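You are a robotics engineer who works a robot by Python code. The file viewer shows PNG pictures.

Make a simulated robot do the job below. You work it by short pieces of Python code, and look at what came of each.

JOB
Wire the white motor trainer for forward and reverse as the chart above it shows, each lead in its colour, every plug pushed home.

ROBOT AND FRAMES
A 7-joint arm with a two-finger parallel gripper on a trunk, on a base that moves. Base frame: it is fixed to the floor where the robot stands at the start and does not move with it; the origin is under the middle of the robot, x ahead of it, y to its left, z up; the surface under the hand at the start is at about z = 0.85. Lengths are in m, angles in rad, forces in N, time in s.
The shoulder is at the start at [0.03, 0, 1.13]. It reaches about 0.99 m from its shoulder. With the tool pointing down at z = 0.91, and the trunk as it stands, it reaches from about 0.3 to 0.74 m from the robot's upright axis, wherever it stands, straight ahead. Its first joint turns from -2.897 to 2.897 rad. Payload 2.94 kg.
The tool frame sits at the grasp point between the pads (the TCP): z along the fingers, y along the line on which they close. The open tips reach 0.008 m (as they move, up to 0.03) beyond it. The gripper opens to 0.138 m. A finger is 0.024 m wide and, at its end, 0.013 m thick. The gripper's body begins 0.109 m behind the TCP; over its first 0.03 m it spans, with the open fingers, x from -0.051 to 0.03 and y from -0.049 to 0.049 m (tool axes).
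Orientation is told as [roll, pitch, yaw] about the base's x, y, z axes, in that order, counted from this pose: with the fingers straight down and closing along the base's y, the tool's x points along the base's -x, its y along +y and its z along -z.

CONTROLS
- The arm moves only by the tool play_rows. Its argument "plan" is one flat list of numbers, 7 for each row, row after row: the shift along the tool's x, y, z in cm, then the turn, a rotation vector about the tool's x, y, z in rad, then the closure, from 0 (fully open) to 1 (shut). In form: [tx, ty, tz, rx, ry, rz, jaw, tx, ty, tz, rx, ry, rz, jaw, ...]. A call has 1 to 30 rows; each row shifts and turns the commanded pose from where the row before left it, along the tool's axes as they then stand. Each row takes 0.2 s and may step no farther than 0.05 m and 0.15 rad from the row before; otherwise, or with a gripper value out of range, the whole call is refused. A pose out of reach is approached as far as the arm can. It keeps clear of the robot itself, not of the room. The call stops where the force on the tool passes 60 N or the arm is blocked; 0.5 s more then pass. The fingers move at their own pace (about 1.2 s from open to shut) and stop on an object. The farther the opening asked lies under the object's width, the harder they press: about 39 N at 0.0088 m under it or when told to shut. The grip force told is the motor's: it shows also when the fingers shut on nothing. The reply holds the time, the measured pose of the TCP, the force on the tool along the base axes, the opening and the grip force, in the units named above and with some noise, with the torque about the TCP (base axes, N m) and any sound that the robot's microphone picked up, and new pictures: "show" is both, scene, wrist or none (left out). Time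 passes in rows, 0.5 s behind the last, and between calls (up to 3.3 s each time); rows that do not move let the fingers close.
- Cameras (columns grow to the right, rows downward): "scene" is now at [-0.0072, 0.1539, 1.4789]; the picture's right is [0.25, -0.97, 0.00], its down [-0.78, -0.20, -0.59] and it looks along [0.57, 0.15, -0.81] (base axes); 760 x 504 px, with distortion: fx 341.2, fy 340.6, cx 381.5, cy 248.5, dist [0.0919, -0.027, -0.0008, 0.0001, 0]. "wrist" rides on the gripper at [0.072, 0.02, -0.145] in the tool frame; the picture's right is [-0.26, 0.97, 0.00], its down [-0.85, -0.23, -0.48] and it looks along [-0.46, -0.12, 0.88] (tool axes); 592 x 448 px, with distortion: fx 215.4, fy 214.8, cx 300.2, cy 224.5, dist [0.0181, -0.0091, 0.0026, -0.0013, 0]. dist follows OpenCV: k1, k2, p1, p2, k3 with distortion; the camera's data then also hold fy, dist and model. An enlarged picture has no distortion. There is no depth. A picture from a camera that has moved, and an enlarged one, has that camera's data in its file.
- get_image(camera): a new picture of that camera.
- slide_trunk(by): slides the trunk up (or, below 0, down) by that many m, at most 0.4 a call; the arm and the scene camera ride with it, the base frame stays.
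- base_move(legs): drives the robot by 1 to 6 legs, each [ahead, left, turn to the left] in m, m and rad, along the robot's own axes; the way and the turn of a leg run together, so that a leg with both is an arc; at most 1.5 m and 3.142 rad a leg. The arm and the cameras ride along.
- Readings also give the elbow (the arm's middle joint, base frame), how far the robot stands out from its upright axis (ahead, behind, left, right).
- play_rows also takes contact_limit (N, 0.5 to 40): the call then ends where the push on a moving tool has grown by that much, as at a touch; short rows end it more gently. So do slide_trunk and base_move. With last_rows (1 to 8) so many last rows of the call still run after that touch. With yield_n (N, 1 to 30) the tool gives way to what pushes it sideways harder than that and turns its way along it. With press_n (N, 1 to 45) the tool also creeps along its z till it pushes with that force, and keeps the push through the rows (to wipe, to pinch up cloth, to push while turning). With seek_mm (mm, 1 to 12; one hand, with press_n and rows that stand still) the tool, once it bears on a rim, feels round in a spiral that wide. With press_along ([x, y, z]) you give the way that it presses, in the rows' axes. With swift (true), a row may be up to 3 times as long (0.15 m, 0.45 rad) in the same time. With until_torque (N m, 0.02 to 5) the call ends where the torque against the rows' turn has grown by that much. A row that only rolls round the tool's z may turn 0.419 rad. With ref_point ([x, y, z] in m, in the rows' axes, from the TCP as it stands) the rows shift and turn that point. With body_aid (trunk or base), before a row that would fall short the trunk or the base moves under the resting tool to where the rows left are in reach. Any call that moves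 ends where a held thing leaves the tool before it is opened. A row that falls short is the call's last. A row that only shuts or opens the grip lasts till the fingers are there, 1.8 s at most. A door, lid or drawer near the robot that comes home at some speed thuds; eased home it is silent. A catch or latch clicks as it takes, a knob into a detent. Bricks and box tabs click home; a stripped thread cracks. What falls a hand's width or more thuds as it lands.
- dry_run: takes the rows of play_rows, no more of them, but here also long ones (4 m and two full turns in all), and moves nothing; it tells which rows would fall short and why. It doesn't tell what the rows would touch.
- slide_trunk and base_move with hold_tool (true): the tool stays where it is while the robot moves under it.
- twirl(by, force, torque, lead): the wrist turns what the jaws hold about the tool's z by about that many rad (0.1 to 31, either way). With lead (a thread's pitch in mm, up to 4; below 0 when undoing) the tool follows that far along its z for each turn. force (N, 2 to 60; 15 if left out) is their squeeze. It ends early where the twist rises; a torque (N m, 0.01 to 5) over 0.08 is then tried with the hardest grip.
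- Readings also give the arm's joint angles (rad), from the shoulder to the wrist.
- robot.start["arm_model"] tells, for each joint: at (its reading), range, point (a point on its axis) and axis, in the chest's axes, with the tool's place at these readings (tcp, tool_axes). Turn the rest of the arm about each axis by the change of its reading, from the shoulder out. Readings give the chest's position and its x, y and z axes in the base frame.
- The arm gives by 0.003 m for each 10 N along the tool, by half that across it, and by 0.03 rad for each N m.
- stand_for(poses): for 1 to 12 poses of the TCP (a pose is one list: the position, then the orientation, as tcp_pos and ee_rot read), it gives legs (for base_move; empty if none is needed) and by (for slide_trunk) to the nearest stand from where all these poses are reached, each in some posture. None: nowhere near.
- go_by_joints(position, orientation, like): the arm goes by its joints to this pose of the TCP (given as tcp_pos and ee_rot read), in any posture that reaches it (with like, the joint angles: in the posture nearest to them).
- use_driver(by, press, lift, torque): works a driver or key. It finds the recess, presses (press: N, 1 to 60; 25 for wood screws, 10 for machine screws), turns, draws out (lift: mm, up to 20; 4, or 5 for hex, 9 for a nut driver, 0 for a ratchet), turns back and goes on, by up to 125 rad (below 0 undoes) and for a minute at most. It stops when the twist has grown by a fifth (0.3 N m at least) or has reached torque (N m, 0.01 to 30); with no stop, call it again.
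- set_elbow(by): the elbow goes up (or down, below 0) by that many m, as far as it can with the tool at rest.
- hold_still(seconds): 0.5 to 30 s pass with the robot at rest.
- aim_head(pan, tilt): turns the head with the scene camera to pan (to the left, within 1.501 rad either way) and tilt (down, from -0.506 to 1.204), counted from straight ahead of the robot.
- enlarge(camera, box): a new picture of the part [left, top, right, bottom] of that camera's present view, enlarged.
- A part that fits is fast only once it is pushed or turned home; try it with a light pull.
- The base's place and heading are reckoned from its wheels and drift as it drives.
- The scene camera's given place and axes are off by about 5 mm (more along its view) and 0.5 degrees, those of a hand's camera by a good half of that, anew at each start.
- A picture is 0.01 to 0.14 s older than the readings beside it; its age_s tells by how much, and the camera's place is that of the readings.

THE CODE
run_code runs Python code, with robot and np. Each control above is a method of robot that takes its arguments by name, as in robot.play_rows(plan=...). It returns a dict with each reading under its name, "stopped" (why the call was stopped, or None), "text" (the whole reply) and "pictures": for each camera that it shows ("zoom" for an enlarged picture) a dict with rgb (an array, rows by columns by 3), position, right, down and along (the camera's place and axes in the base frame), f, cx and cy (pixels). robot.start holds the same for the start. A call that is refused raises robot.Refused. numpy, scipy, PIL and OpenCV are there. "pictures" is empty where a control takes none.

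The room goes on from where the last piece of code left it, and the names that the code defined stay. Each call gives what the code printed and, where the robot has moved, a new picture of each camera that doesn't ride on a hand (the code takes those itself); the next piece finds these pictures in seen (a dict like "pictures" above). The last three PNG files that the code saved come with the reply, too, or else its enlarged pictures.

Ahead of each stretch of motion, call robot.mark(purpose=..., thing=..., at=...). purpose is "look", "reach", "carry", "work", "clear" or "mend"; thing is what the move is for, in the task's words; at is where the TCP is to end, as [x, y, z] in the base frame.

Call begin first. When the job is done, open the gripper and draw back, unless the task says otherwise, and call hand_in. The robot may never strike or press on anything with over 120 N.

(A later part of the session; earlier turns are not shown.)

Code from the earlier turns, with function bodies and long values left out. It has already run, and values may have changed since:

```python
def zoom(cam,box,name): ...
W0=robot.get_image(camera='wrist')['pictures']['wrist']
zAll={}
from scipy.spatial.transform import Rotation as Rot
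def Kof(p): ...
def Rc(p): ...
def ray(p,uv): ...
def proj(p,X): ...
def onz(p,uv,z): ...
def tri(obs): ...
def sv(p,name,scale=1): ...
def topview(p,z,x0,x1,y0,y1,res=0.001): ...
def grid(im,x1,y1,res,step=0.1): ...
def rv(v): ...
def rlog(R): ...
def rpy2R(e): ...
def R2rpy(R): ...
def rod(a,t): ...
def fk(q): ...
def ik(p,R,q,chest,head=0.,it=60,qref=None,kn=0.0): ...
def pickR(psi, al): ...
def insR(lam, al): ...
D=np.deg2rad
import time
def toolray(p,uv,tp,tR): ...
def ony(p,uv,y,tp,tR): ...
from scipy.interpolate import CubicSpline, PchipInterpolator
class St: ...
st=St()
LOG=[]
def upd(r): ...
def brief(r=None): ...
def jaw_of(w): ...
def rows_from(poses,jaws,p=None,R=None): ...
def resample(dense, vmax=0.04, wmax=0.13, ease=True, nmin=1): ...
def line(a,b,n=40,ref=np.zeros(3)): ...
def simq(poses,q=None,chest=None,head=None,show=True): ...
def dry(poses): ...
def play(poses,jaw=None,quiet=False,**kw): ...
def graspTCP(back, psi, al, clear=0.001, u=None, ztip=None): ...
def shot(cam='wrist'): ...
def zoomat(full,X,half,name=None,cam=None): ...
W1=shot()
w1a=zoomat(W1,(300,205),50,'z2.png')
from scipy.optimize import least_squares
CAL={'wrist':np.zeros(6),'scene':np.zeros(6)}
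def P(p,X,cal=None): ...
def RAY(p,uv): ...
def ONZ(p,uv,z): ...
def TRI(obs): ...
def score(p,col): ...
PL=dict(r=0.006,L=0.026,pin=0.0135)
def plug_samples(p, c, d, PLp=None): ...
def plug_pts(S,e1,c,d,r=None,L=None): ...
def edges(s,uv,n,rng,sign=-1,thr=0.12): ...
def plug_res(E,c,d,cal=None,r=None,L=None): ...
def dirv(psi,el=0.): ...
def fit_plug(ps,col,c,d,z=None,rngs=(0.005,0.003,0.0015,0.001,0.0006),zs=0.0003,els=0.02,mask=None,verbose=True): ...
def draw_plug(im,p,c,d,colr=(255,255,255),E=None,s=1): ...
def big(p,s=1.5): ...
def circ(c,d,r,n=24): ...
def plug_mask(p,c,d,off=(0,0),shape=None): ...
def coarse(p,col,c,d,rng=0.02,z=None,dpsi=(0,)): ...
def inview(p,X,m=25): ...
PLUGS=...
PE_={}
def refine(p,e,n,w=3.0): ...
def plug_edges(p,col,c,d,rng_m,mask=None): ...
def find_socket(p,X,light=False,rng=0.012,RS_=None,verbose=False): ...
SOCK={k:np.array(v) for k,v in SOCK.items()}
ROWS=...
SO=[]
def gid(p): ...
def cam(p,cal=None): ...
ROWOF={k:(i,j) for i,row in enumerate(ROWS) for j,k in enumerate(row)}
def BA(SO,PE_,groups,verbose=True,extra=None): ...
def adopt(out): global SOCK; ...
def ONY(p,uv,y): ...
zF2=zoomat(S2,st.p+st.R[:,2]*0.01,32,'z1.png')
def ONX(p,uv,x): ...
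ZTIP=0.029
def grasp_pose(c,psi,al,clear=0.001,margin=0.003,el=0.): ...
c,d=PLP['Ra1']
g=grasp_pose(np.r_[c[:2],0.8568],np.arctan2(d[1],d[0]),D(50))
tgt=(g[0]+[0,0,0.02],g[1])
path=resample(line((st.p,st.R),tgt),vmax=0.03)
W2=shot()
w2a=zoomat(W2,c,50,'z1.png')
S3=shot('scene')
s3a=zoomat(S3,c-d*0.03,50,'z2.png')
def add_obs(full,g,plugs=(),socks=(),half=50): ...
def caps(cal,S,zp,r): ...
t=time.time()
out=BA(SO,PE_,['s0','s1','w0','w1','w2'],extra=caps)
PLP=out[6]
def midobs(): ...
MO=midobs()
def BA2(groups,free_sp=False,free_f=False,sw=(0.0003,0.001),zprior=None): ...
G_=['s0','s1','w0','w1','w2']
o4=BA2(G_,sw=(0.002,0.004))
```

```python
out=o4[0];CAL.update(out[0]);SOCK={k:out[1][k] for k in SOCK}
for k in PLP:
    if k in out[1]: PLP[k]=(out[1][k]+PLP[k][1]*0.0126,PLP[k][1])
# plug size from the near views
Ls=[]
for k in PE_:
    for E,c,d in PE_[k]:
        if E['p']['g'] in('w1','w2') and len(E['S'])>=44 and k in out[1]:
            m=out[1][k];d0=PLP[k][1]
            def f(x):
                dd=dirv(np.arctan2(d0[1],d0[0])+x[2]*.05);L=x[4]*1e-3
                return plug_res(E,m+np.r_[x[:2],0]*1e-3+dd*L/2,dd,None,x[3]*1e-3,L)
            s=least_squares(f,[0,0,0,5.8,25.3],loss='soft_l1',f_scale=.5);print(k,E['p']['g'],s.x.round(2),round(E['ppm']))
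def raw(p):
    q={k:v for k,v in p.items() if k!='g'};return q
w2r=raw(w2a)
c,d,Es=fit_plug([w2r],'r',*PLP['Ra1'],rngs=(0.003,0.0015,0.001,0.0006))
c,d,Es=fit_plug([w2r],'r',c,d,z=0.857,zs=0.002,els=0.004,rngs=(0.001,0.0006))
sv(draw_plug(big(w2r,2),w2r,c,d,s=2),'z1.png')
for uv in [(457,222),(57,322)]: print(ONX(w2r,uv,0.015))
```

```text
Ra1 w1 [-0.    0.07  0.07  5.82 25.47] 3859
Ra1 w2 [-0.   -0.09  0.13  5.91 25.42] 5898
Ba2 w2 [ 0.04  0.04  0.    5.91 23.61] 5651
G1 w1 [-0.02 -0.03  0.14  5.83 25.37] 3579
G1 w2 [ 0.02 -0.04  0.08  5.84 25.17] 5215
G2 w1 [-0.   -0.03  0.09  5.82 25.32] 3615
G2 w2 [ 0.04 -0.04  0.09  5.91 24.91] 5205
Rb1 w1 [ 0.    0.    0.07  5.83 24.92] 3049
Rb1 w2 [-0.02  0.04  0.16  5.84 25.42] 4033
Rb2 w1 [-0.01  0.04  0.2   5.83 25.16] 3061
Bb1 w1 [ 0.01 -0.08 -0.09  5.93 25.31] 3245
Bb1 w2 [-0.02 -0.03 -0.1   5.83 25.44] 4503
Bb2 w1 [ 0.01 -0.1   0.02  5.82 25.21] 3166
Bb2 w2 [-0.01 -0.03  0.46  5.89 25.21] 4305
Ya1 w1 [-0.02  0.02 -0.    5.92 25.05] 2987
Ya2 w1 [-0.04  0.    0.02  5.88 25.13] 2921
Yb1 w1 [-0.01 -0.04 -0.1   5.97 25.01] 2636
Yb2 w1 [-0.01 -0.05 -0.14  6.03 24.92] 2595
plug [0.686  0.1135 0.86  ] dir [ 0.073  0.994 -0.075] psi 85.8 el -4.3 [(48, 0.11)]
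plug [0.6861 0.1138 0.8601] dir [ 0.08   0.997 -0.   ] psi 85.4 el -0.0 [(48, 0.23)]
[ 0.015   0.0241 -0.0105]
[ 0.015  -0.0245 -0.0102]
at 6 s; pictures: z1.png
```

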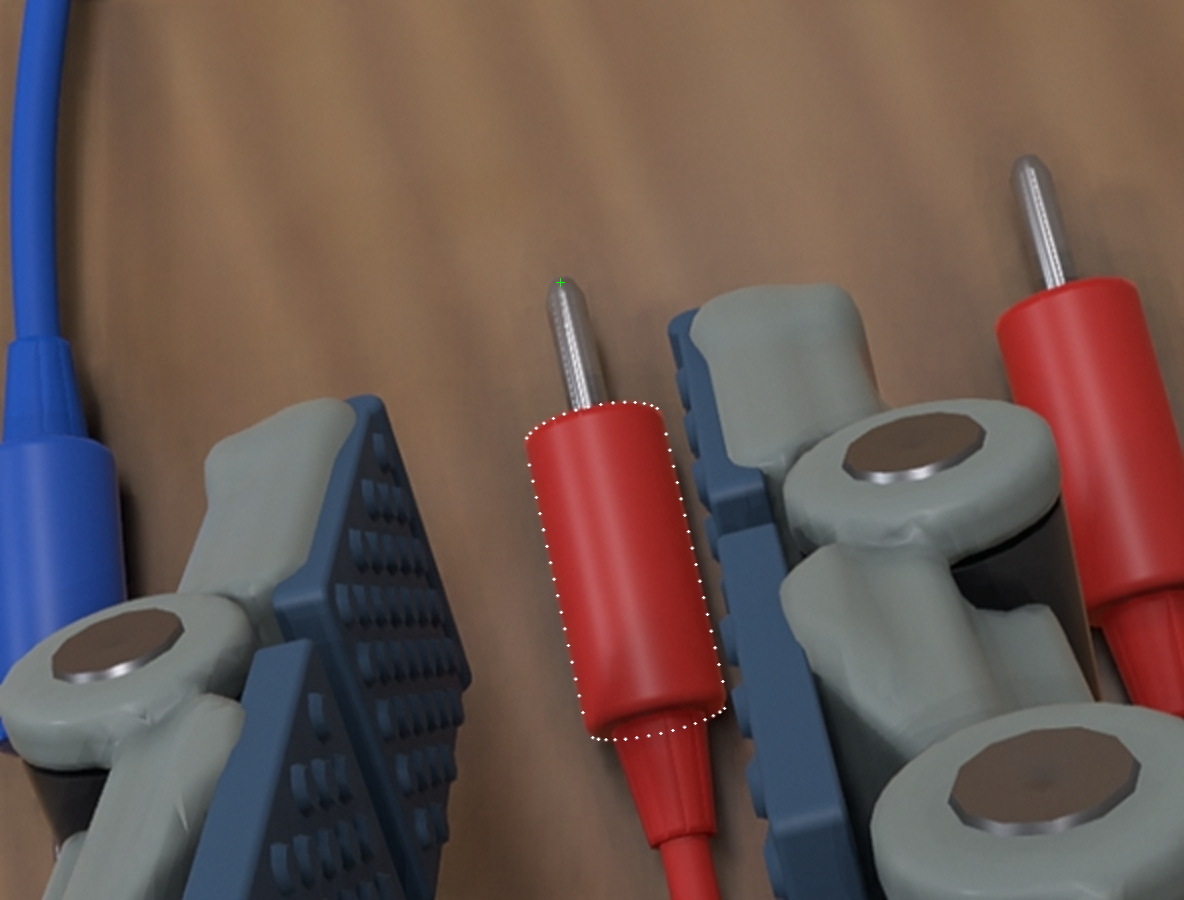

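```python
PL['r']=0.0059;PL['L']=0.0254
c,d,Es=fit_plug([w2r],'r',c,d,z=0.8575,zs=0.0005,els=0.004,rngs=(0.001,0.0006))
psi=np.arctan2(d[1],d[0]);g=grasp_pose(c,psi,D(50),clear=0.0)
print(g[0])
def vert(pose,dzs): return [(pose[0]+np.array([0,0,dz]),pose[1]) for dz in dzs]
path=vert(g,[0.015,0.009,0.005,0.0035,0.002,0.001,0,-0.001,-0.002,-0.003,-0.004])
r=play(path,contact_limit=3)
print('touch at',(st.p-g[0])*1e3)
W3=shot();w3a=zoomat(W3,c,50,'z1.png')
S3=shot('scene');s3a=zoomat(S3,c-d*0.03,45,'z2.png')
```

```text
plug [0.6859 0.1145 0.8579] dir [ 0.08   0.997 -0.   ] psi 85.4 el -0.0 [(48, 0.2)]
[0.6835 0.0838 0.8818]
t 9.0 stop: stopped in row 11: the force on the tool changed by as much as was asked; the commanded pose now lies on the row's line, as far along as the tool got | p [0.6845, 0.0861, 0.8803] rpy [-0.006, 0.693, -1.66] F [-0.4, 0.2, 0.7] M [0.03, 0.02, 0.0] w 0.0214 gf 0.0 q [0.044, 1.117, -0.188, 1.059, 0.941, 1.222, 1.068]
   > joints allow a turn about the tool's z of: [1.92, -4.712]
   > stopped in row 11: the force on the tool changed by as much as was asked; the commanded pose now lies on the row's line, as far along as the tool got
touch at [ 1.0435  2.2859 -1.5119]
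at 9 s; pictures: scene, z1.png, z2.png
```

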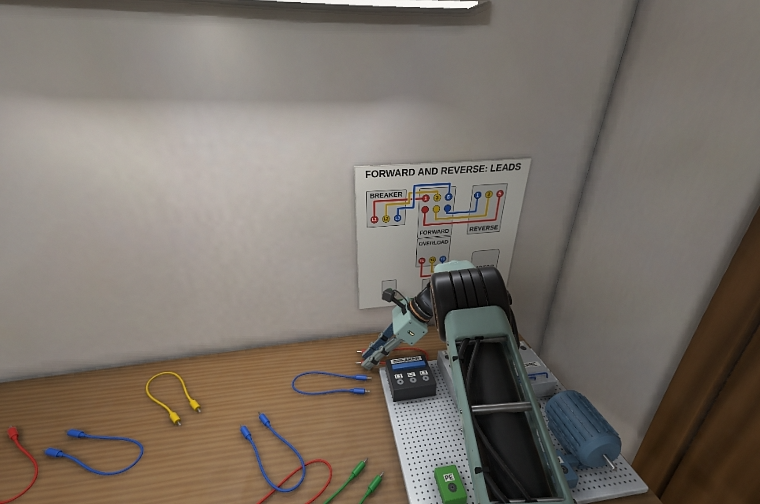

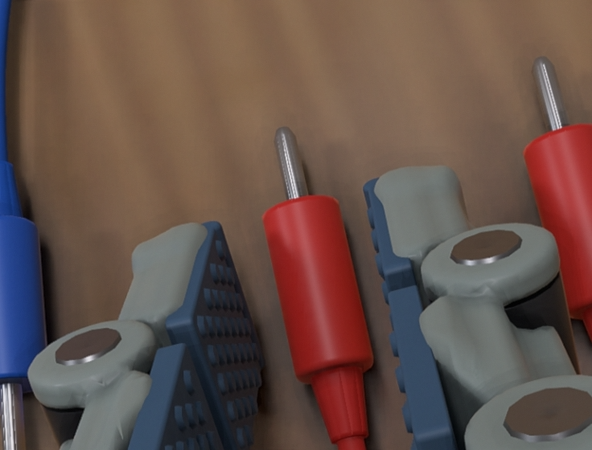

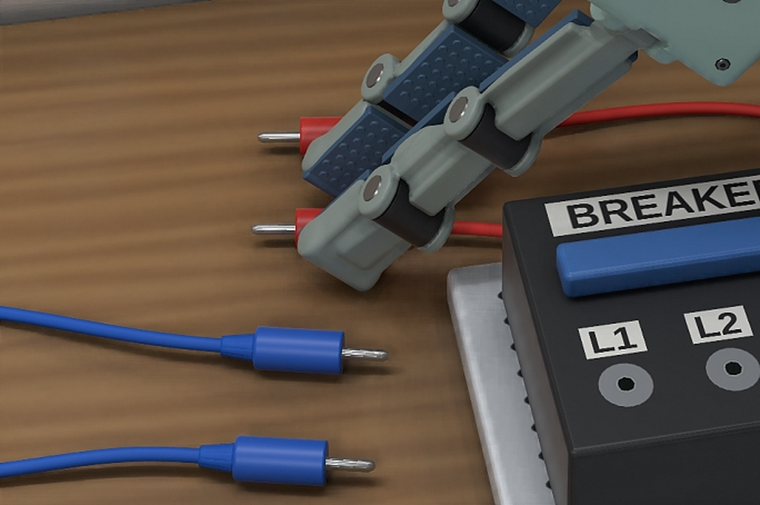

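```python
def intool(p,c,d): return p['tR'].T@(c-p['tp']),p['tR'].T@d
def report(ct,dt):
    C1=np.array([-0.012,0,ZTIP]);C2=np.array([0.012,0,ZTIP]);n=np.cross([0,1,0],dt);n/=np.linalg.norm(n)
    print('tool c',ct*1e3,'alpha %.1f'%np.degrees(np.arctan2(dt[0],dt[2])),'dy %.3f'%dt[1],'| axis over C1 %.1f'%((ct-C1)@n*1e3),'face past C2 %.1f'%((ct-C2)@dt*1e3))
c3,d3,Es=fit_plug([w3a],'r',c,d,z=0.8575,zs=0.01,els=0.004,rngs=(0.003,0.0015,0.001,0.0006))
report(*intool(w3a,c3,d3))
c3b,d3b,Es=fit_plug([w3a],'r',c3,d3,z=0.8575,zs=0.0003,els=0.004,rngs=(0.001,0.0006))
report(*intool(w3a,c3b,d3b))
sv(draw_plug(big(w3a,2),w3a,c3,d3,s=2),'z1.png')
```

```text
plug [0.6868 0.1149 0.8566] dir [ 0.08   0.997 -0.   ] psi 85.4 el -0.0 [(48, 0.1)]
tool c [ 7.1179 -0.0171 36.7217] alpha 50.3 dy -0.006 | axis over C1 6.3 face past C2 1.2
plug [0.6869 0.1147 0.8572] dir [ 0.08   0.997 -0.   ] psi 85.4 el -0.0 [(48, 0.19)]
tool c [ 7.3628  0.0544 36.083 ] alpha 50.3 dy -0.005 | axis over C1 6.9 face past C2 1.0
at 9 s; pictures: z1.png
```

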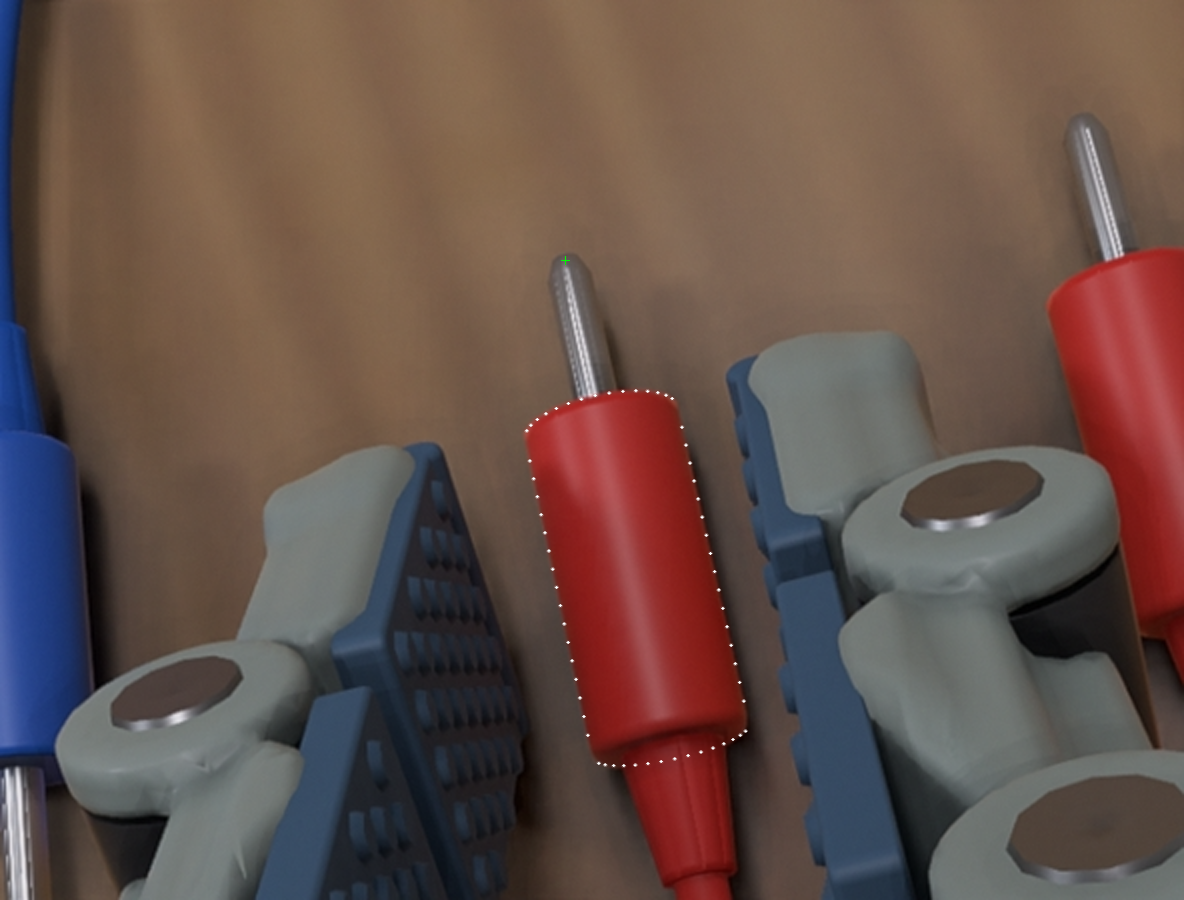

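```python
st.cp=st.p.copy();st.cR=st.R.copy()
def rows_from(poses,jaws,p=None,R=None):
    p=st.cp if p is None else p;R=st.cR if R is None else R;out=[]
    for (p2,R2),j in zip(poses,jaws):
        out+=list(R.T@(p2-p)*100)+list(rlog(R.T@R2))+[float(j)];p,R=p2,R2
    return [float(x) for x in out]
import re
def play(poses,jaw=None,quiet=False,blend=0.0,**kw):
    if jaw is None: jaw=st.jaw
    jaws=[jaw]*len(poses) if np.isscalar(jaw) else list(jaw)
    for i in range(0,len(poses),30):
        ch=poses[i:i+30];off=st.p-st.cp;offR=st.R@st.cR.T
        r=robot.play_rows(plan=rows_from(ch,jaws[i:i+30]),**kw);upd(r);st.jaw=jaws[i:i+30][-1]
        if not quiet or r['stopped']: brief(r)
        if r['stopped']:
            m=re.search(r'row (\d+)',r['stopped']);k=int(m.group(1))-1 if m else None
            if k is not None and k<len(ch): st.jaw=jaws[i+k]
            st.cp=st.p.copy();st.cR=st.R.copy();break
        st.cp,st.cR=ch[-1][0].copy(),ch[-1][1].copy()
    e=st.p-st.cp;w=rlog(st.R@st.cR.T)
    if not quiet: print('   err',np.round(e*1000,1),np.round(w,4))
    if blend: st.cp=st.cp+blend*e;st.cR=rv(blend*w)@st.cR
    return r
def here(): return (st.cp.copy(),st.cR.copy())
def shifted(v): return (st.cp+np.array(v,float),st.cR.copy())
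a=shifted(-d3*0.0015+np.array([0,0,0.001]))
r=play([a,a],[st.jaw,1.0])
W4=shot();w4a=zoomat(W4,c3,50,'z1.png')
c4,d4,Es=fit_plug([w4a],'r',c3,d3,z=0.8575,zs=0.01,els=0.01,rngs=(0.002,0.001,0.0006))
report(*intool(w4a,c4,d4))
sv(draw_plug(big(w4a,2),w4a,c4,d4,s=2),'z1.png')
```

```text
t 9.8 stop: None | p [0.6836, 0.0845, 0.8813] rpy [-0.008, 0.692, -1.661] F [-0.4, -0.4, 0.7] M [0.0, 0.0, 0.0] w 0.0121 gf 38.7 q [0.045, 1.115, -0.188, 1.059, 0.939, 1.223, 1.068]
   > joints allow a turn about the tool's z of: [1.92, -4.712]
   err [-0.8 -0.1 -0. ] [-0.0009  0.0016  0.0003]
plug [0.6859 0.1145 0.8569] dir [ 0.083  0.997 -0.001] psi 85.2 el -0.0 [(27, 0.22)]
tool c [ 7.5279 -0.1092 37.9943] alpha 50.3 dy -0.002 | axis over C1 5.5 face past C2 2.3
at 10 s; pictures: scene, z1.png
```

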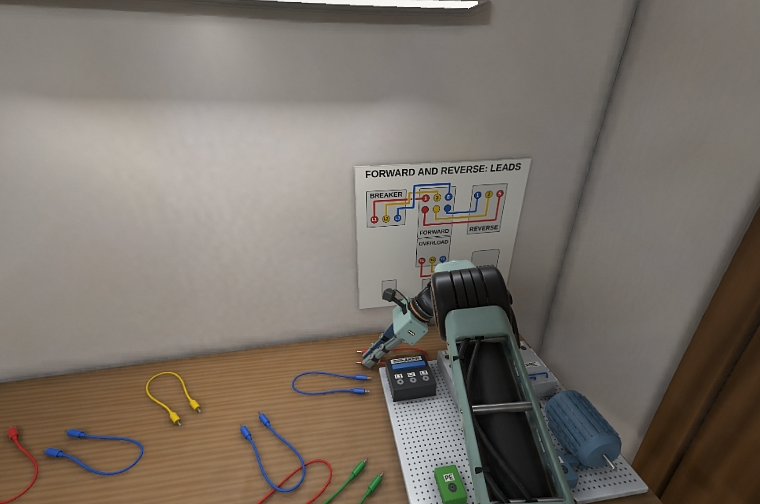

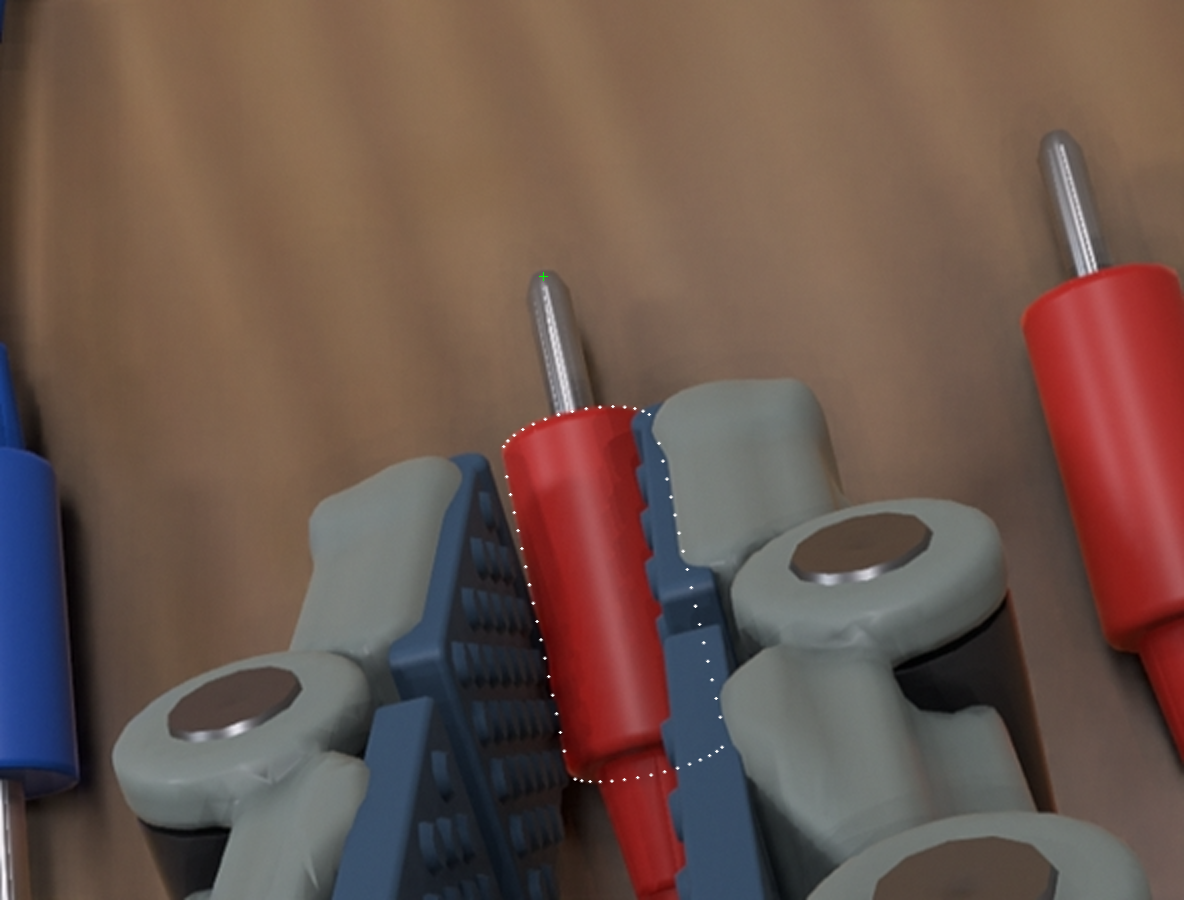

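```python
H=St();H.ct,H.dt=intool(w4a,c4,d4);H.al=np.arctan2(H.dt[0],H.dt[2]);H.pic=w4a
def par_of(pose,ref):
    p,R=pose;psi=np.arctan2(R[1,1],R[0,1])+np.pi/2;dd=np.array([np.cos(psi),np.sin(psi),0])
    return np.r_[p+R@ref,psi,np.arctan2(-R[2,2],R[:,2]@dd)]
def spl(wps,ref,start=None,n=120):
    # wps: [x,y,z,heading,tool elevation] of the point ref (tool frame)
    start=start or here();w0=par_of(start,ref);W=[np.array(w,float) for w in wps]
    w0[3]=W[0][3]+(w0[3]-W[0][3]+np.pi)%(2*np.pi)-np.pi
    W=np.array([w0]+W);dl=np.sqrt((np.diff(W[:,:3],axis=0)**2).sum(1)/0.04**2+(np.diff(W[:,3:],axis=0)**2).sum(1)/0.13**2)
    s=np.r_[0,np.cumsum(dl**0.8+1e-6)];f=PchipInterpolator(s,W);res=rlog(pickR(w0[3],w0[4]).T@start[1]);out=[]
    for t in np.linspace(0,s[-1],n):
        w=f(t);R=pickR(w[3],w[4])@rv(res*max(0,1-t/s[1]));out.append((w[:3]-R@ref,R))
    return out
print(par_of(here(),H.ct))
path=resample(spl([[0.684,0.12,0.97,D(85),D(50)],[0.655,0.14,1.14,D(85),D(45)],[0.56,0.235,1.26,D(80),D(40)]],H.ct),vmax=0.035)
print(len(path));res=simq(path[::3]+path[-1:]);dry(path)
robot.mark(purpose='carry',thing='red lead to L1',at=[0.573,0.03,0.94])
play(path,blend=0.3)
W5=shot();sv(W5,'w.png',2)
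S5=shot('scene');z=zoomat(S5,np.array([0.56,0.22,1.05]),170,'z1.png')
```

```text
[0.6867 0.1146 0.8569 1.4854 0.8778]
15
[ 0.07  1.08 -0.13  1.07  0.88  1.22  1.11] e0.0000 elb [ 0.36 -0.03  1.27] wr [ 0.67  -0.088  1.109]
[ 0.08  0.92 -0.1   1.07  0.81  1.31  1.23] e0.0000 elb [ 0.34 -0.03  1.32] wr [ 0.666 -0.084  1.208]
[ 0.11  0.79 -0.06  1.04  0.79  1.43  1.34] e0.0000 elb [ 0.31 -0.03  1.36] wr [ 0.652 -0.085  1.299]
[ 0.12  0.65 -0.01  1.07  0.81  1.5   1.44] e0.0000 elb [ 0.27 -0.03  1.4 ] wr [ 0.621 -0.076  1.38 ]
[0.07 0.41 0.02 1.29 0.85 1.42 1.53] e0.0000 elb [ 0.2  -0.01  1.45] wr [ 0.555 -0.031  1.435]
[0.03 0.29 0.03 1.41 0.87 1.36 1.59] e0.0000 elb [ 0.17 -0.    1.46] wr [ 0.518 -0.004  1.453]
dry: every row is in reach
t 13.4 stop: None | p [0.5501, 0.199, 1.2772] rpy [0.003, 0.876, -1.736] F [-0.4, 0.3, 0.4] M [0.05, 0.0, -0.02] w 0.0121 gf 38.3 q [-0.124, 0.288, -0.176, 1.422, 0.935, 1.395, 1.538]
   > joints allow a turn about the tool's z of: [1.396, -4.538]
   err [-4.1 -2.6 -1.5] [ 0.003  -0.0025  0.007 ]
at 14 s; pictures: scene, w.png, z1.png
```

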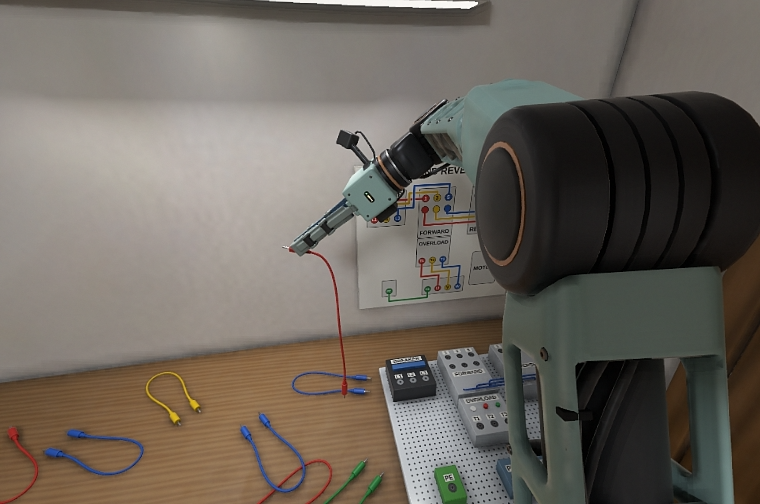

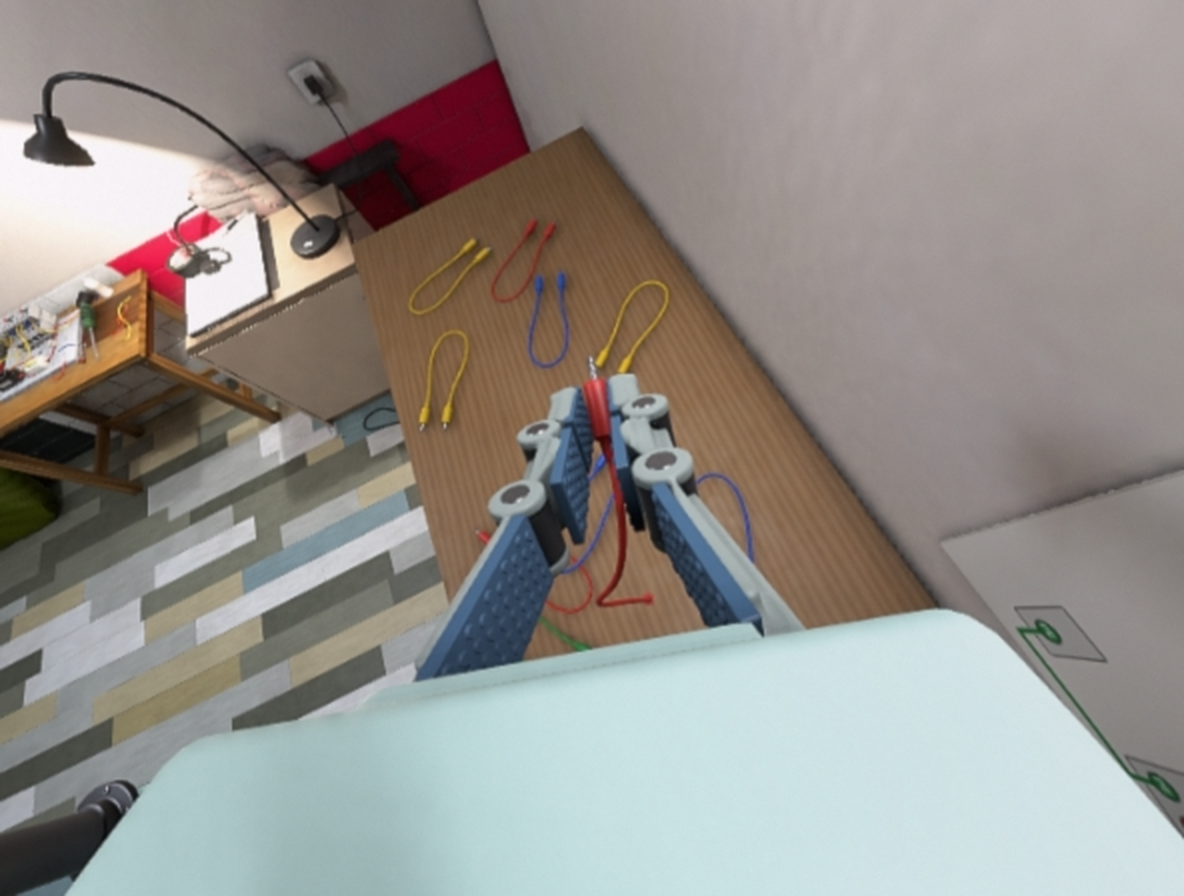

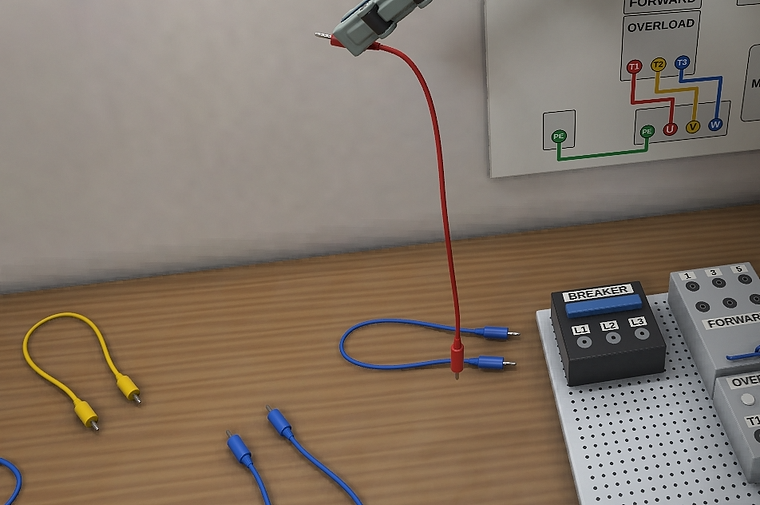

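```python
W5=shot();S5=shot('scene');S5['g']='s1'
za=zoomat(S5,np.array([0.56,0.18,1.07]),150,'z1.png');za['g']='s1'
zb=zoomat(W5,(305,260),70,'z2.png')
zc=zoomat(W5,st.p+st.R@H.ct,50)
c5,d5,Es=fit_plug([zc],'r',st.p+st.R@H.ct,st.R@H.dt,rngs=(0.001,0.0006));report(*intool(zc,c5,d5))
sv(draw_plug(big(zc,2),zc,st.p+st.R@H.ct,st.R@H.dt,s=2),'z3.png')
r=robot.dry_run(plan=[0,0,0,0,0,0,1]);print(r['text'])
```

```text
plug [0.5532 0.249  1.2209] dir [0.189 0.45  0.873] psi 67.2 el 60.8 [(33, 0.59)]
tool c [-11.3329  -5.3462  74.2709] alpha 101.2 dy 0.113 | axis over C1 -44.5 face past C2 -32.1
every row is in reach
at 16 s; pictures: scene, z1.png, z2.png, z3.png
```

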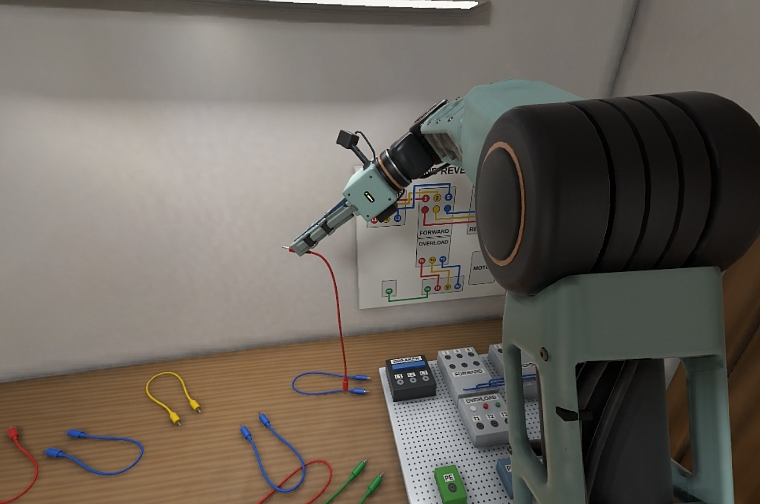

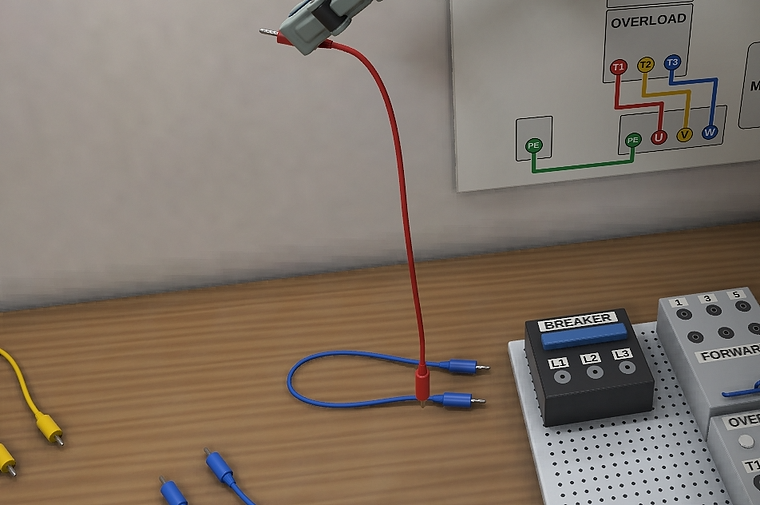

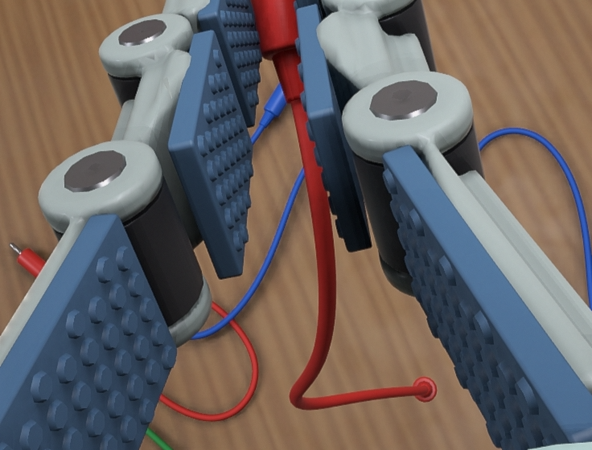

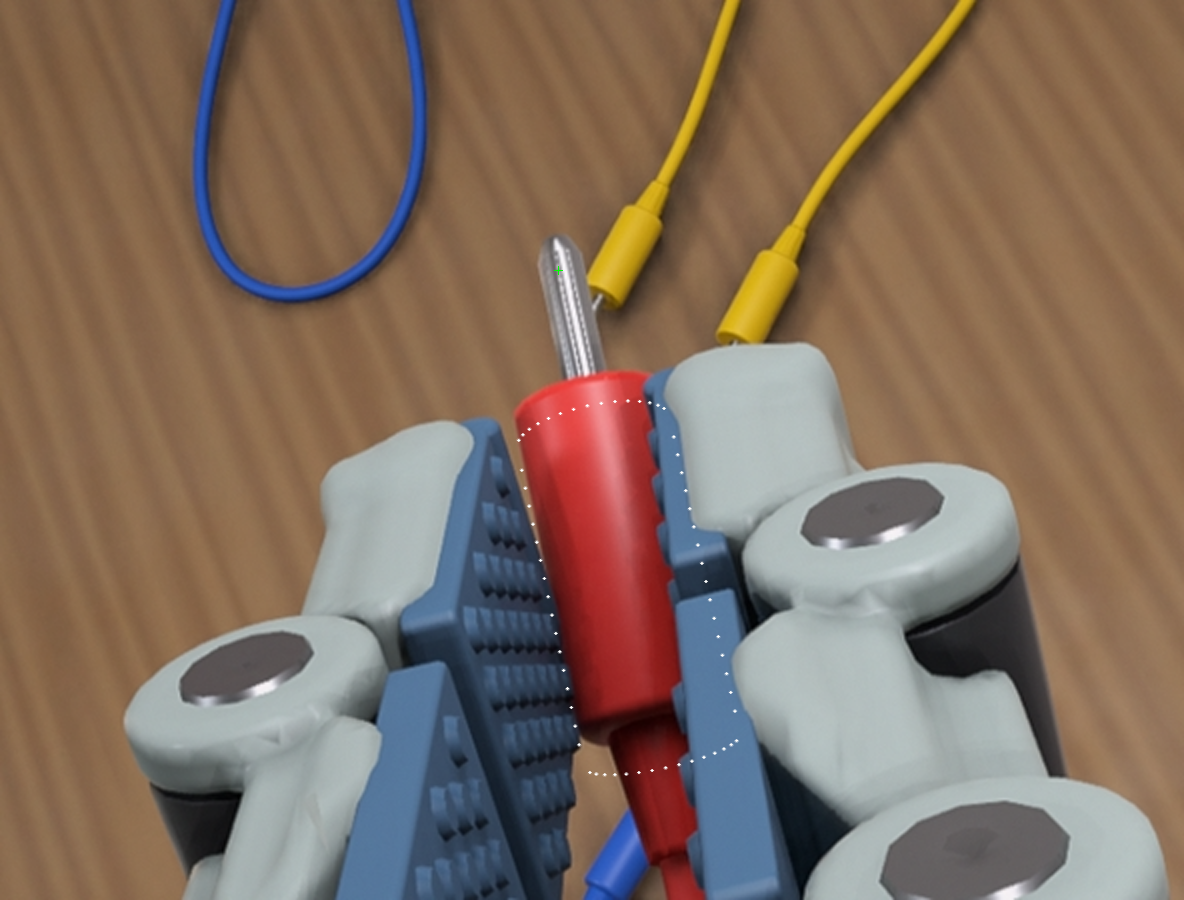

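```python
CT=[];CR=[]
for p in (W0,W1,W2,W3,W4):
    CT.append(p['tR'].T@(p['position']-p['tp']));CR.append(p['tR'].T@Rc(p))
print(np.array(CT)*1e3);CR0=Rot.from_matrix(CR).mean().as_matrix();print([rlog(CR0.T@x).round(4) for x in CR]);CT0=np.mean(CT,0)
def settool(p):
    if p['cam']=='wrist':
        p['tR']=Rc(p)@CR0.T;p['tp']=np.array(p['position'])-p['tR']@CT0
    return p
_shot=shot;_zoomat=zoomat
def shot(cam='wrist'):
    p=settool(_shot(cam))
    if cam=='wrist': st.p=p['tp'].copy();st.R=p['tR'].copy()
    elif getattr(st,'sg',None): p['g']=st.sg
    return p
def zoomat(full,X,half,name=None):
    p=settool(_zoomat(full,X,half,name))
    if 'g' in full and full['cam']=='scene':p['g']=full['g']
    return p
st.sg='s1'
W5=shot();print('settled err',(st.p-path[-1][0])*1e3,rlog(st.R@path[-1][1].T))
zc=zoomat(W5,st.p+st.R@H.ct,50)
sv(draw_plug(big(zc,2),zc,zc['tp']+zc['tR']@H.ct,zc['tR']@H.dt,s=2),'z3.png')
settool(zb)
X,e=TRI([(za,(423,384)),(zb,(425,389))]);print('hanging',X,e, 'held',st.p+st.R@H.ct)
pts=[(333,45),(350,50),(368,63),(382,85),(392,120),(399,160),(406,220),(413,280),(420,340),(422,360)]
Xs=[]
for uv in pts:
    o,v=RAY(za,uv);n=st.R[:,1];t=((st.p-o)@n)/(v@n);Xs.append(o+v*t)
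Xs=np.array(Xs);print(Xs-(st.p+st.R@H.ct),np.linalg.norm(np.diff(Xs,axis=0),axis=1).sum())
# lead lengths on the table
def plen(p,pts,z=0.853): 
    X=np.array([ONZ(p,u,z) for u in pts]);cs=CubicSpline(np.r_[0,np.cumsum(np.linalg.norm(np.diff(X,axis=0),axis=1))],X);t=np.linspace(0,cs.x[-1],200);return np.linalg.norm(np.diff(cs(t),axis=0),axis=1).sum()
print(plen(zAll[5],[(456,206),(400,185),(300,143),(220,120),(160,116),(118,138),(112,168),(150,207),(220,235),(320,248),(380,257),(425,271)]))
print(plen(zAll[6],[(400,170),(340,197),(250,229),(170,262),(100,310),(69,365),(85,420),(160,448),(240,425),(320,378),(400,310),(440,277),(472,258)]))
```

```text
[[  71.2      20.5    -144.5   ]
 [  73.6098   19.9271 -144.0882]
 [  73.4353   19.5596 -145.8242]
 [  72.177    20.248  -145.6916]
 [  72.0324   19.3412 -144.7591]]
[array([-0.0004,  0.0012, -0.0007]), array([ 0.0014, -0.0003,  0.0003]), array([-0.001 , -0.0004,  0.0021]), array([-0.0005, -0.0017, -0.0016]), array([ 0.0005,  0.0013, -0.0001])]
settled err [-3.7945 -0.8058 -0.8191] [ 0.0025 -0.0017  0.0076]
hanging [0.5416 0.1526 0.9409] [0.0009 0.0009] held [0.556  0.2343 1.2593]
[[-0.006  -0.0362 -0.0065]
 [-0.0079 -0.0474 -0.0099]
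 [-0.0098 -0.0589 -0.0194]
 [-0.0112 -0.0673 -0.0363]
 [-0.012  -0.0725 -0.0642]
 [-0.0125 -0.0755 -0.0977]
 [-0.0128 -0.0776 -0.1511]
 [-0.0131 -0.0799 -0.2086]
 [-0.0134 -0.0824 -0.2706]
 [-0.0135 -0.083  -0.2925]] 0.3027159898065041
0.3169740983331216
0.3197807331646534
at 16 s; pictures: z3.png
```

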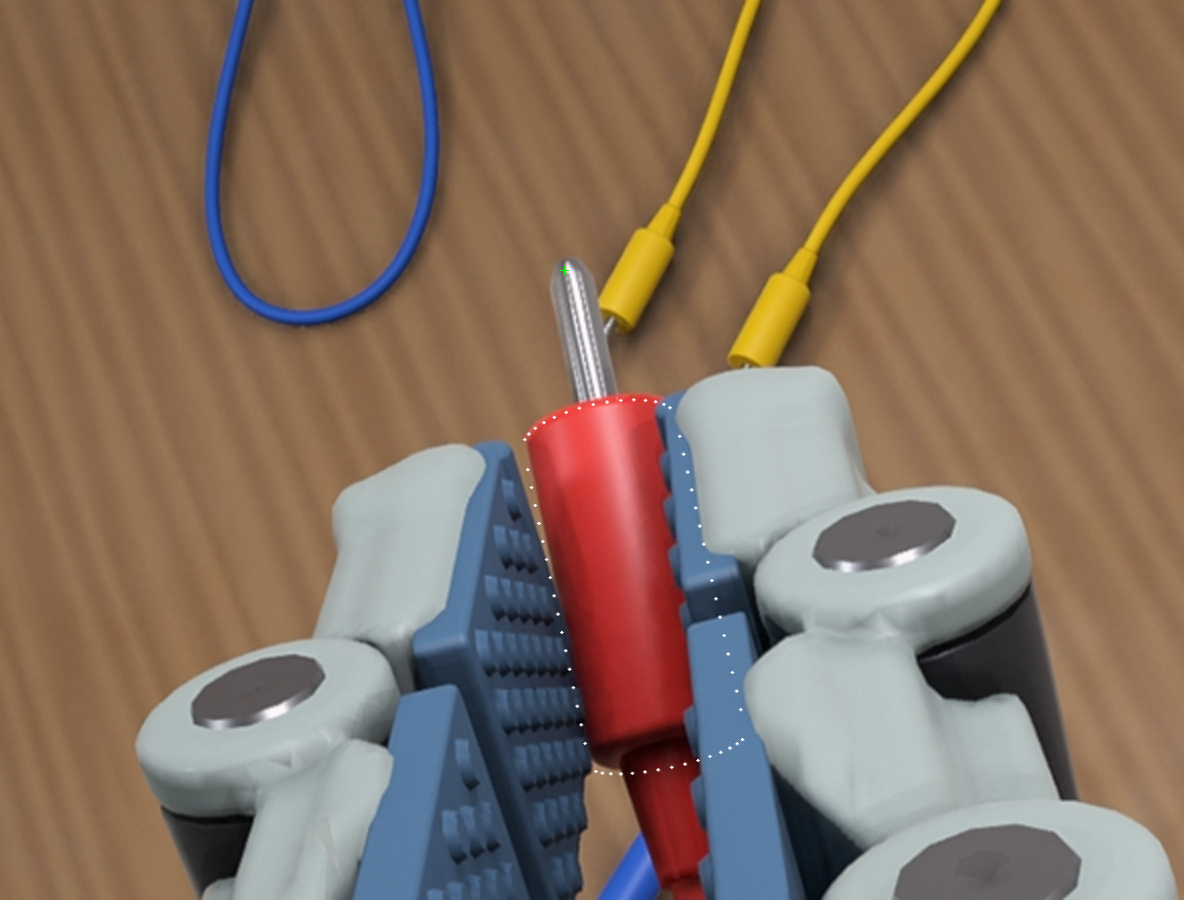

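```python
TP={'w0':(W0['tp'],W0['tR']),'w1':(W1['tp'],W1['tR']),'w2':(W2['tp'],W2['tR'])}
allp={id(o['p']):o['p'] for o in SO+MO if o['p']['cam']=='wrist'}
keep={i:(np.array(p['position']),Rc(p)) for i,p in allp.items()}
def setmix(m):
    for i,p in allp.items():
        tp,tR=TP[p['g']];p0,R_=keep[i]
        p['position']=p0*(1-m)+m*(tp+tR@CT0);p['_R']=R_@rv(m*rlog(R_.T@tR@CR0))
for m in (0,0.5,1):
    setmix(m);print('mix',m);oo=BA2(G_)
setmix(0)
for L in LOG: 
    tp_,tR_,_,_=fk(np.array(L['joint angles']));print((tp_+L['chest position']-L['tcp_pos'])*1e3,L['chest position'],L['robot x, y, heading'])
```

```text
mix 0
cost 91.03905708564308 n 153 sp 0.029999879143664643 fw,fs (np.float64(-2.7627409895128464e-09), np.float64(6.410152176352e-10)) zp 0.8572654508794115
   wrist [ 0.1405  1.8056 -0.5901 -1.562  -0.9672  0.1816]
   scene [-2.4609  2.2178 -5.5893 -2.8351  0.2002 -0.7236]
   s0 [-0.0356 -0.192  -0.1771  0.5561  0.4367 -0.1464]
   s1 [-0.0126  0.2355  0.1343 -0.872  -0.4146  0.0668]
   w0 [-0.3037  0.1783 -0.7484  0.435  -0.8848  0.1838]
   w1 [ 0.0101  0.0723 -0.4186 -1.4003 -0.9167 -0.1309]
   w2 [ 0.2951 -0.2326  1.1611  0.9029  1.7629 -0.0457]
   [0.5734 0.0295 0.9034] [0.6855 0.1018 0.8573]
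mix 0.5
cost 67.45007462260037 n 153 sp 0.029999929445282153 fw,fs (np.float64(-1.5661633566884672e-09), np.float64(3.7825087607453536e-10)) zp 0.8569085267960121
   wrist [-0.1249  1.9823 -0.4919 -1.3228 -0.9214  0.9392]
   scene [-2.3193  2.7685 -6.0718 -2.7203  0.394  -0.3209]
   s0 [-0.0641 -0.1301 -0.1045  0.5152  0.207  -0.0588]
   s1 [ 0.0186  0.1844  0.058  -0.8173 -0.163   0.0228]
   w0 [-0.1616  0.101  -0.3974  0.2633 -0.3644 -0.3522]
   w1 [-0.033  -0.1145 -0.3553 -0.6819 -0.9379 -0.2427]
   w2 [0.1934 0.0334 0.7478 0.3655 1.2654 0.6326]
   [0.573 0.029 0.903] [0.6852 0.1014 0.8569]
mix 1
cost 60.729120177124166 n 153 sp 0.029999979824480792 fw,fs (np.float64(-3.645289586188496e-10), np.float64(1.1321699946006221e-10)) zp 0.8565730940411377
   wrist [-0.3979  2.162  -0.4159 -1.0862 -0.8762  1.701 ]
   scene [-2.1764  3.3125 -6.574  -2.599   0.5926  0.0833]
   s0 [-0.0931 -0.0665 -0.0334  0.47   -0.024   0.0309]
   s1 [ 0.0505  0.1315 -0.0169 -0.7589  0.0897 -0.0215]
   w0 [-0.0189  0.0242 -0.0464  0.0894  0.1553 -0.8881]
   w1 [-0.0762 -0.3012 -0.2923  0.0375 -0.9587 -0.3547]
   w2 [ 0.0911  0.2987  0.3345 -0.1704  0.7684  1.3108]
   [0.5726 0.0286 0.9026] [0.6849 0.1009 0.8565]
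[-0.2536  0.5807 -0.4488] [-0.0004, 0.0002, 1.1293] [-0.002, -0.0034, 0.002]
[ 0.6664 -0.4959 -0.9834] [0.0006, -0.0006, 1.1282] [-0.002, -0.0034, 0.002]
[ 0.3827 -1.5919 -0.0069] [0.0006, -0.0006, 1.1281] [-0.002, -0.0034, 0.002]
[ 1.3572 -0.8697  0.1914] [0.0006, -0.0006, 1.1282] [-0.002, -0.0034, 0.002]
[ 0.907   0.4651 -0.7227] [0.0007, -0.0006, 1.1286] [-0.002, -0.0034, 0.002]
at 16 s; pictures: none, as the robot has not moved
```

```python
setmix(0.7);oo=BA2(G_,sw=(0.0005,0.0012));out=oo[0];CAL.update(out[0]);SOCK={k:out[1][k] for k in SOCK}
for k in PLP:
    if k in out[1]: PLP[k]=(out[1][k]+PLP[k][1]*0.0126,PLP[k][1])
for k in SOCK:print(k,SOCK[k])
c4w=W4['tp']+W4['tR']@H.ct;d4w=W4['tR']@H.dt
for p in (w3a,w4a):settool(p)
c3,d3,Es=fit_plug([w3a],'r',c3,d3,z=0.8575,zs=0.01,els=0.003,rngs=(0.003,0.0015,0.001,0.0006));report(*intool(w3a,c3,d3))
c4,d4,Es=fit_plug([w4a],'r',w4a['tp']+w4a['tR']@H.ct,d4w,z=0.8575,zs=0.01,els=0.003,rngs=(0.002,0.001,0.0006));report(*intool(w4a,c4,d4))
H.ct,H.dt=intool(w4a,c4,d4);H.al=np.arctan2(H.dt[0],H.dt[2])
L1=SOCK['L1'];el=np.pi/2+H.al
path=resample(spl([[0.505,0.275,1.195,D(140),D(88)],[0.47,0.275,1.145,D(178),D(106)],[0.505,0.15,1.055,D(188),D(126)],[0.565,0.045,0.965,D(190),el],[L1[0],L1[1],L1[2]+0.026,D(190),el]],H.ct),vmax=0.035,wmax=0.14)
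print(len(path));res=simq(path[::2]+path[-1:]);dry(path)
```

```text
cost 56.27278166664499 n 153 sp 0.029999977372882677 fw,fs (np.float64(-3.827446816648405e-10), np.float64(1.7516281829433933e-10)) zp 0.8566282298008238
   wrist [-0.2114  1.9692 -0.4223 -1.2667 -0.9539  1.204 ]
   scene [-2.2886  3.1458 -6.4289 -2.6188  0.3749 -0.1804]
   s0 [-0.0739 -0.0929 -0.0528  0.4799  0.0622 -0.0414]
   s1 [ 0.0291  0.1546  0.0035 -0.771  -0.0207  0.0218]
   w0 [-0.1262  0.1035 -0.3019  0.3063  0.0027 -0.5473]
   w1 [-0.0714 -0.2493 -0.4334 -0.5958 -0.8308 -0.3525]
   w2 [0.1918 0.2005 0.7235 0.2168 0.7732 0.969 ]
   [0.5728 0.0289 0.9027] [0.6851 0.1013 0.8566]
L1 [0.5728 0.0289 0.9027]
L2 [ 0.5753 -0.001   0.9027]
L3 [ 0.5778 -0.0309  0.9027]
F1a [ 0.6314 -0.0977  0.9087]
F3a [ 0.6338 -0.1276  0.9087]
F5a [ 0.6363 -0.1575  0.9087]
F1b [ 0.6014 -0.1001  0.9087]
F3b [ 0.6039 -0.13    0.9087]
F5b [ 0.6063 -0.1599  0.9087]
T1 [ 0.4541 -0.1124  0.9005]
T2 [ 0.4566 -0.1423  0.9005]
T3 [ 0.459  -0.1722  0.9005]
MPE [ 0.3622 -0.1421  0.8904]
U [ 0.3647 -0.172   0.8904]
V [ 0.3671 -0.2019  0.8904]
W [ 0.3696 -0.2318  0.8904]
R1 [ 0.6427 -0.2351  0.9087]
R3 [ 0.6451 -0.265   0.9087]
R5 [ 0.6476 -0.2949  0.9087]
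PE [ 0.3589 -0.0289  0.8845]
plug [0.6865 0.1145 0.8567] dir [ 0.081  0.997 -0.   ] psi 85.3 el -0.0 [(48, 0.1)]
tool c [ 7.0707 -0.3136 37.1004] alpha 50.3 dy -0.002 | axis over C1 6.0 face past C2 1.4
plug [0.6855 0.114  0.8569] dir [ 0.085  0.996 -0.   ] psi 85.1 el -0.0 [(27, 0.25)]
tool c [ 7.6023 -0.1601 37.4305] alpha 50.3 dy -0.001 | axis over C1 6.0 face past C2 2.0
27
[-0.12  0.32 -0.14  1.34  0.87  1.44  1.57] e0.0000 elb [0.18 0.01 1.46] wr [0.528 0.007 1.462]
[-0.17  0.44 -0.1   1.08  0.68  1.6   1.61] e0.0000 elb [0.21 0.03 1.44] wr [0.56  0.06  1.491]
[-0.26  0.56 -0.08  0.85  0.51  1.75  1.57] e0.0000 elb [0.24 0.05 1.42] wr [0.575 0.122 1.508]
[-0.36  0.62 -0.08  0.72  0.34  1.84  1.46] e0.0000 elb [0.25 0.08 1.4 ] wr [0.57  0.184 1.515]
[-0.48  0.6  -0.1   0.77  0.19  1.82  1.29] e0.0000 elb [0.24 0.1  1.41] wr [0.545 0.237 1.511]
[-0.58  0.51 -0.12  0.96  0.06  1.68  1.11] e0.0000 elb [0.2  0.11 1.43] wr [0.506 0.271 1.5  ]
[-0.66  0.39 -0.11  1.18 -0.04  1.51  0.93] e0.0000 elb [0.17 0.1  1.45] wr [0.463 0.284 1.484]
[-0.71  0.26 -0.09  1.42 -0.12  1.3   0.77] e0.0000 elb [0.13 0.08 1.47] wr [0.416 0.282 1.462]
[-0.72  0.11 -0.1   1.77 -0.25  0.95  0.7 ] e0.0000 elb [0.09 0.04 1.48] wr [0.365 0.247 1.409]
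[-0.66  0.   -0.14  2.05 -0.35  0.64  0.65] e0.0000 elb [0.06 0.02 1.49] wr [0.343 0.18  1.357]
[-0.56 -0.03 -0.18  2.26 -0.49  0.31  0.66] e0.0000 elb [0.05 0.01 1.49] wr [0.329 0.117 1.301]
[-0.82  0.06 -0.64  2.41 -0.09 -0.1   0.13] e0.0000 elb [0.08 0.02 1.49] wr [0.325 0.059 1.238]
[-0.43  0.25 -0.43  2.45 -0.44 -0.45  0.38] e0.0000 elb [0.14 0.04 1.47] wr [0.333 0.009 1.175]
[-0.29  0.4  -0.36  2.43 -0.45 -0.6   0.35] e0.0000 elb [0.2  0.04 1.45] wr [ 0.343 -0.011  1.132]
[-0.23  0.39 -0.29  2.43 -0.43 -0.59  0.31] e0.0000 elb [0.2  0.03 1.45] wr [ 0.343 -0.011  1.132]
dry: every row is in reach
at 16 s; pictures: scene
```

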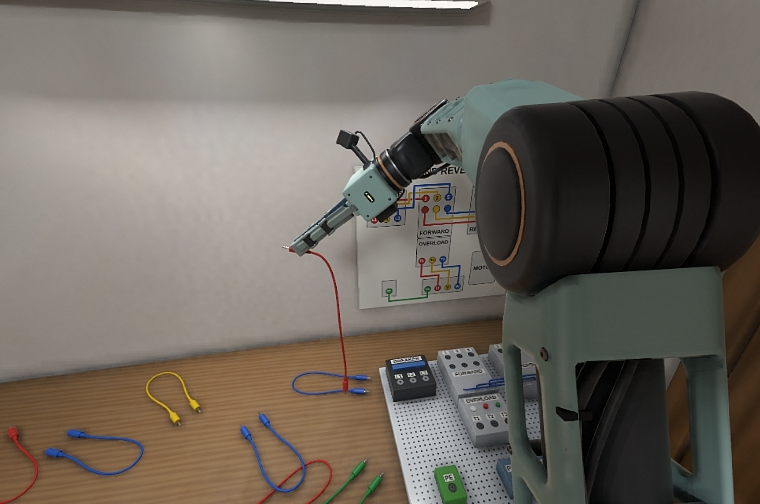

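```python
def blend(b):
    e=st.p-st.cp;w=rlog(st.R@st.cR.T);st.cp=st.cp+b*e;st.cR=rv(b*w)@st.cR
blend(0.6)
path=resample(spl([[0.505,0.275,1.195,D(140),D(88)],[0.47,0.275,1.145,D(178),D(106)],[0.505,0.15,1.055,D(188),D(126)],[0.565,0.045,0.965,D(190),el],[L1[0],L1[1],L1[2]+0.026,D(190),el]],H.ct),vmax=0.035,wmax=0.14)
play(path)
```

```text
t 22.8 stop: None | p [0.5503, 0.0222, 0.9608] rpy [-0.011, -0.881, 0.182] F [0.9, -0.1, -0.6] M [0.0, 0.01, 0.04] w 0.0121 gf 38.9 q [-0.92, 0.702, -1.091, 2.424, -0.728, -0.859, 0.908]
   > joints allow a turn about the tool's z of: [5.236, -5.061]
   err [ 1.1 -2.7  2.4] [-0.0065 -0.0037 -0.001 ]
at 23 s; pictures: scene
```

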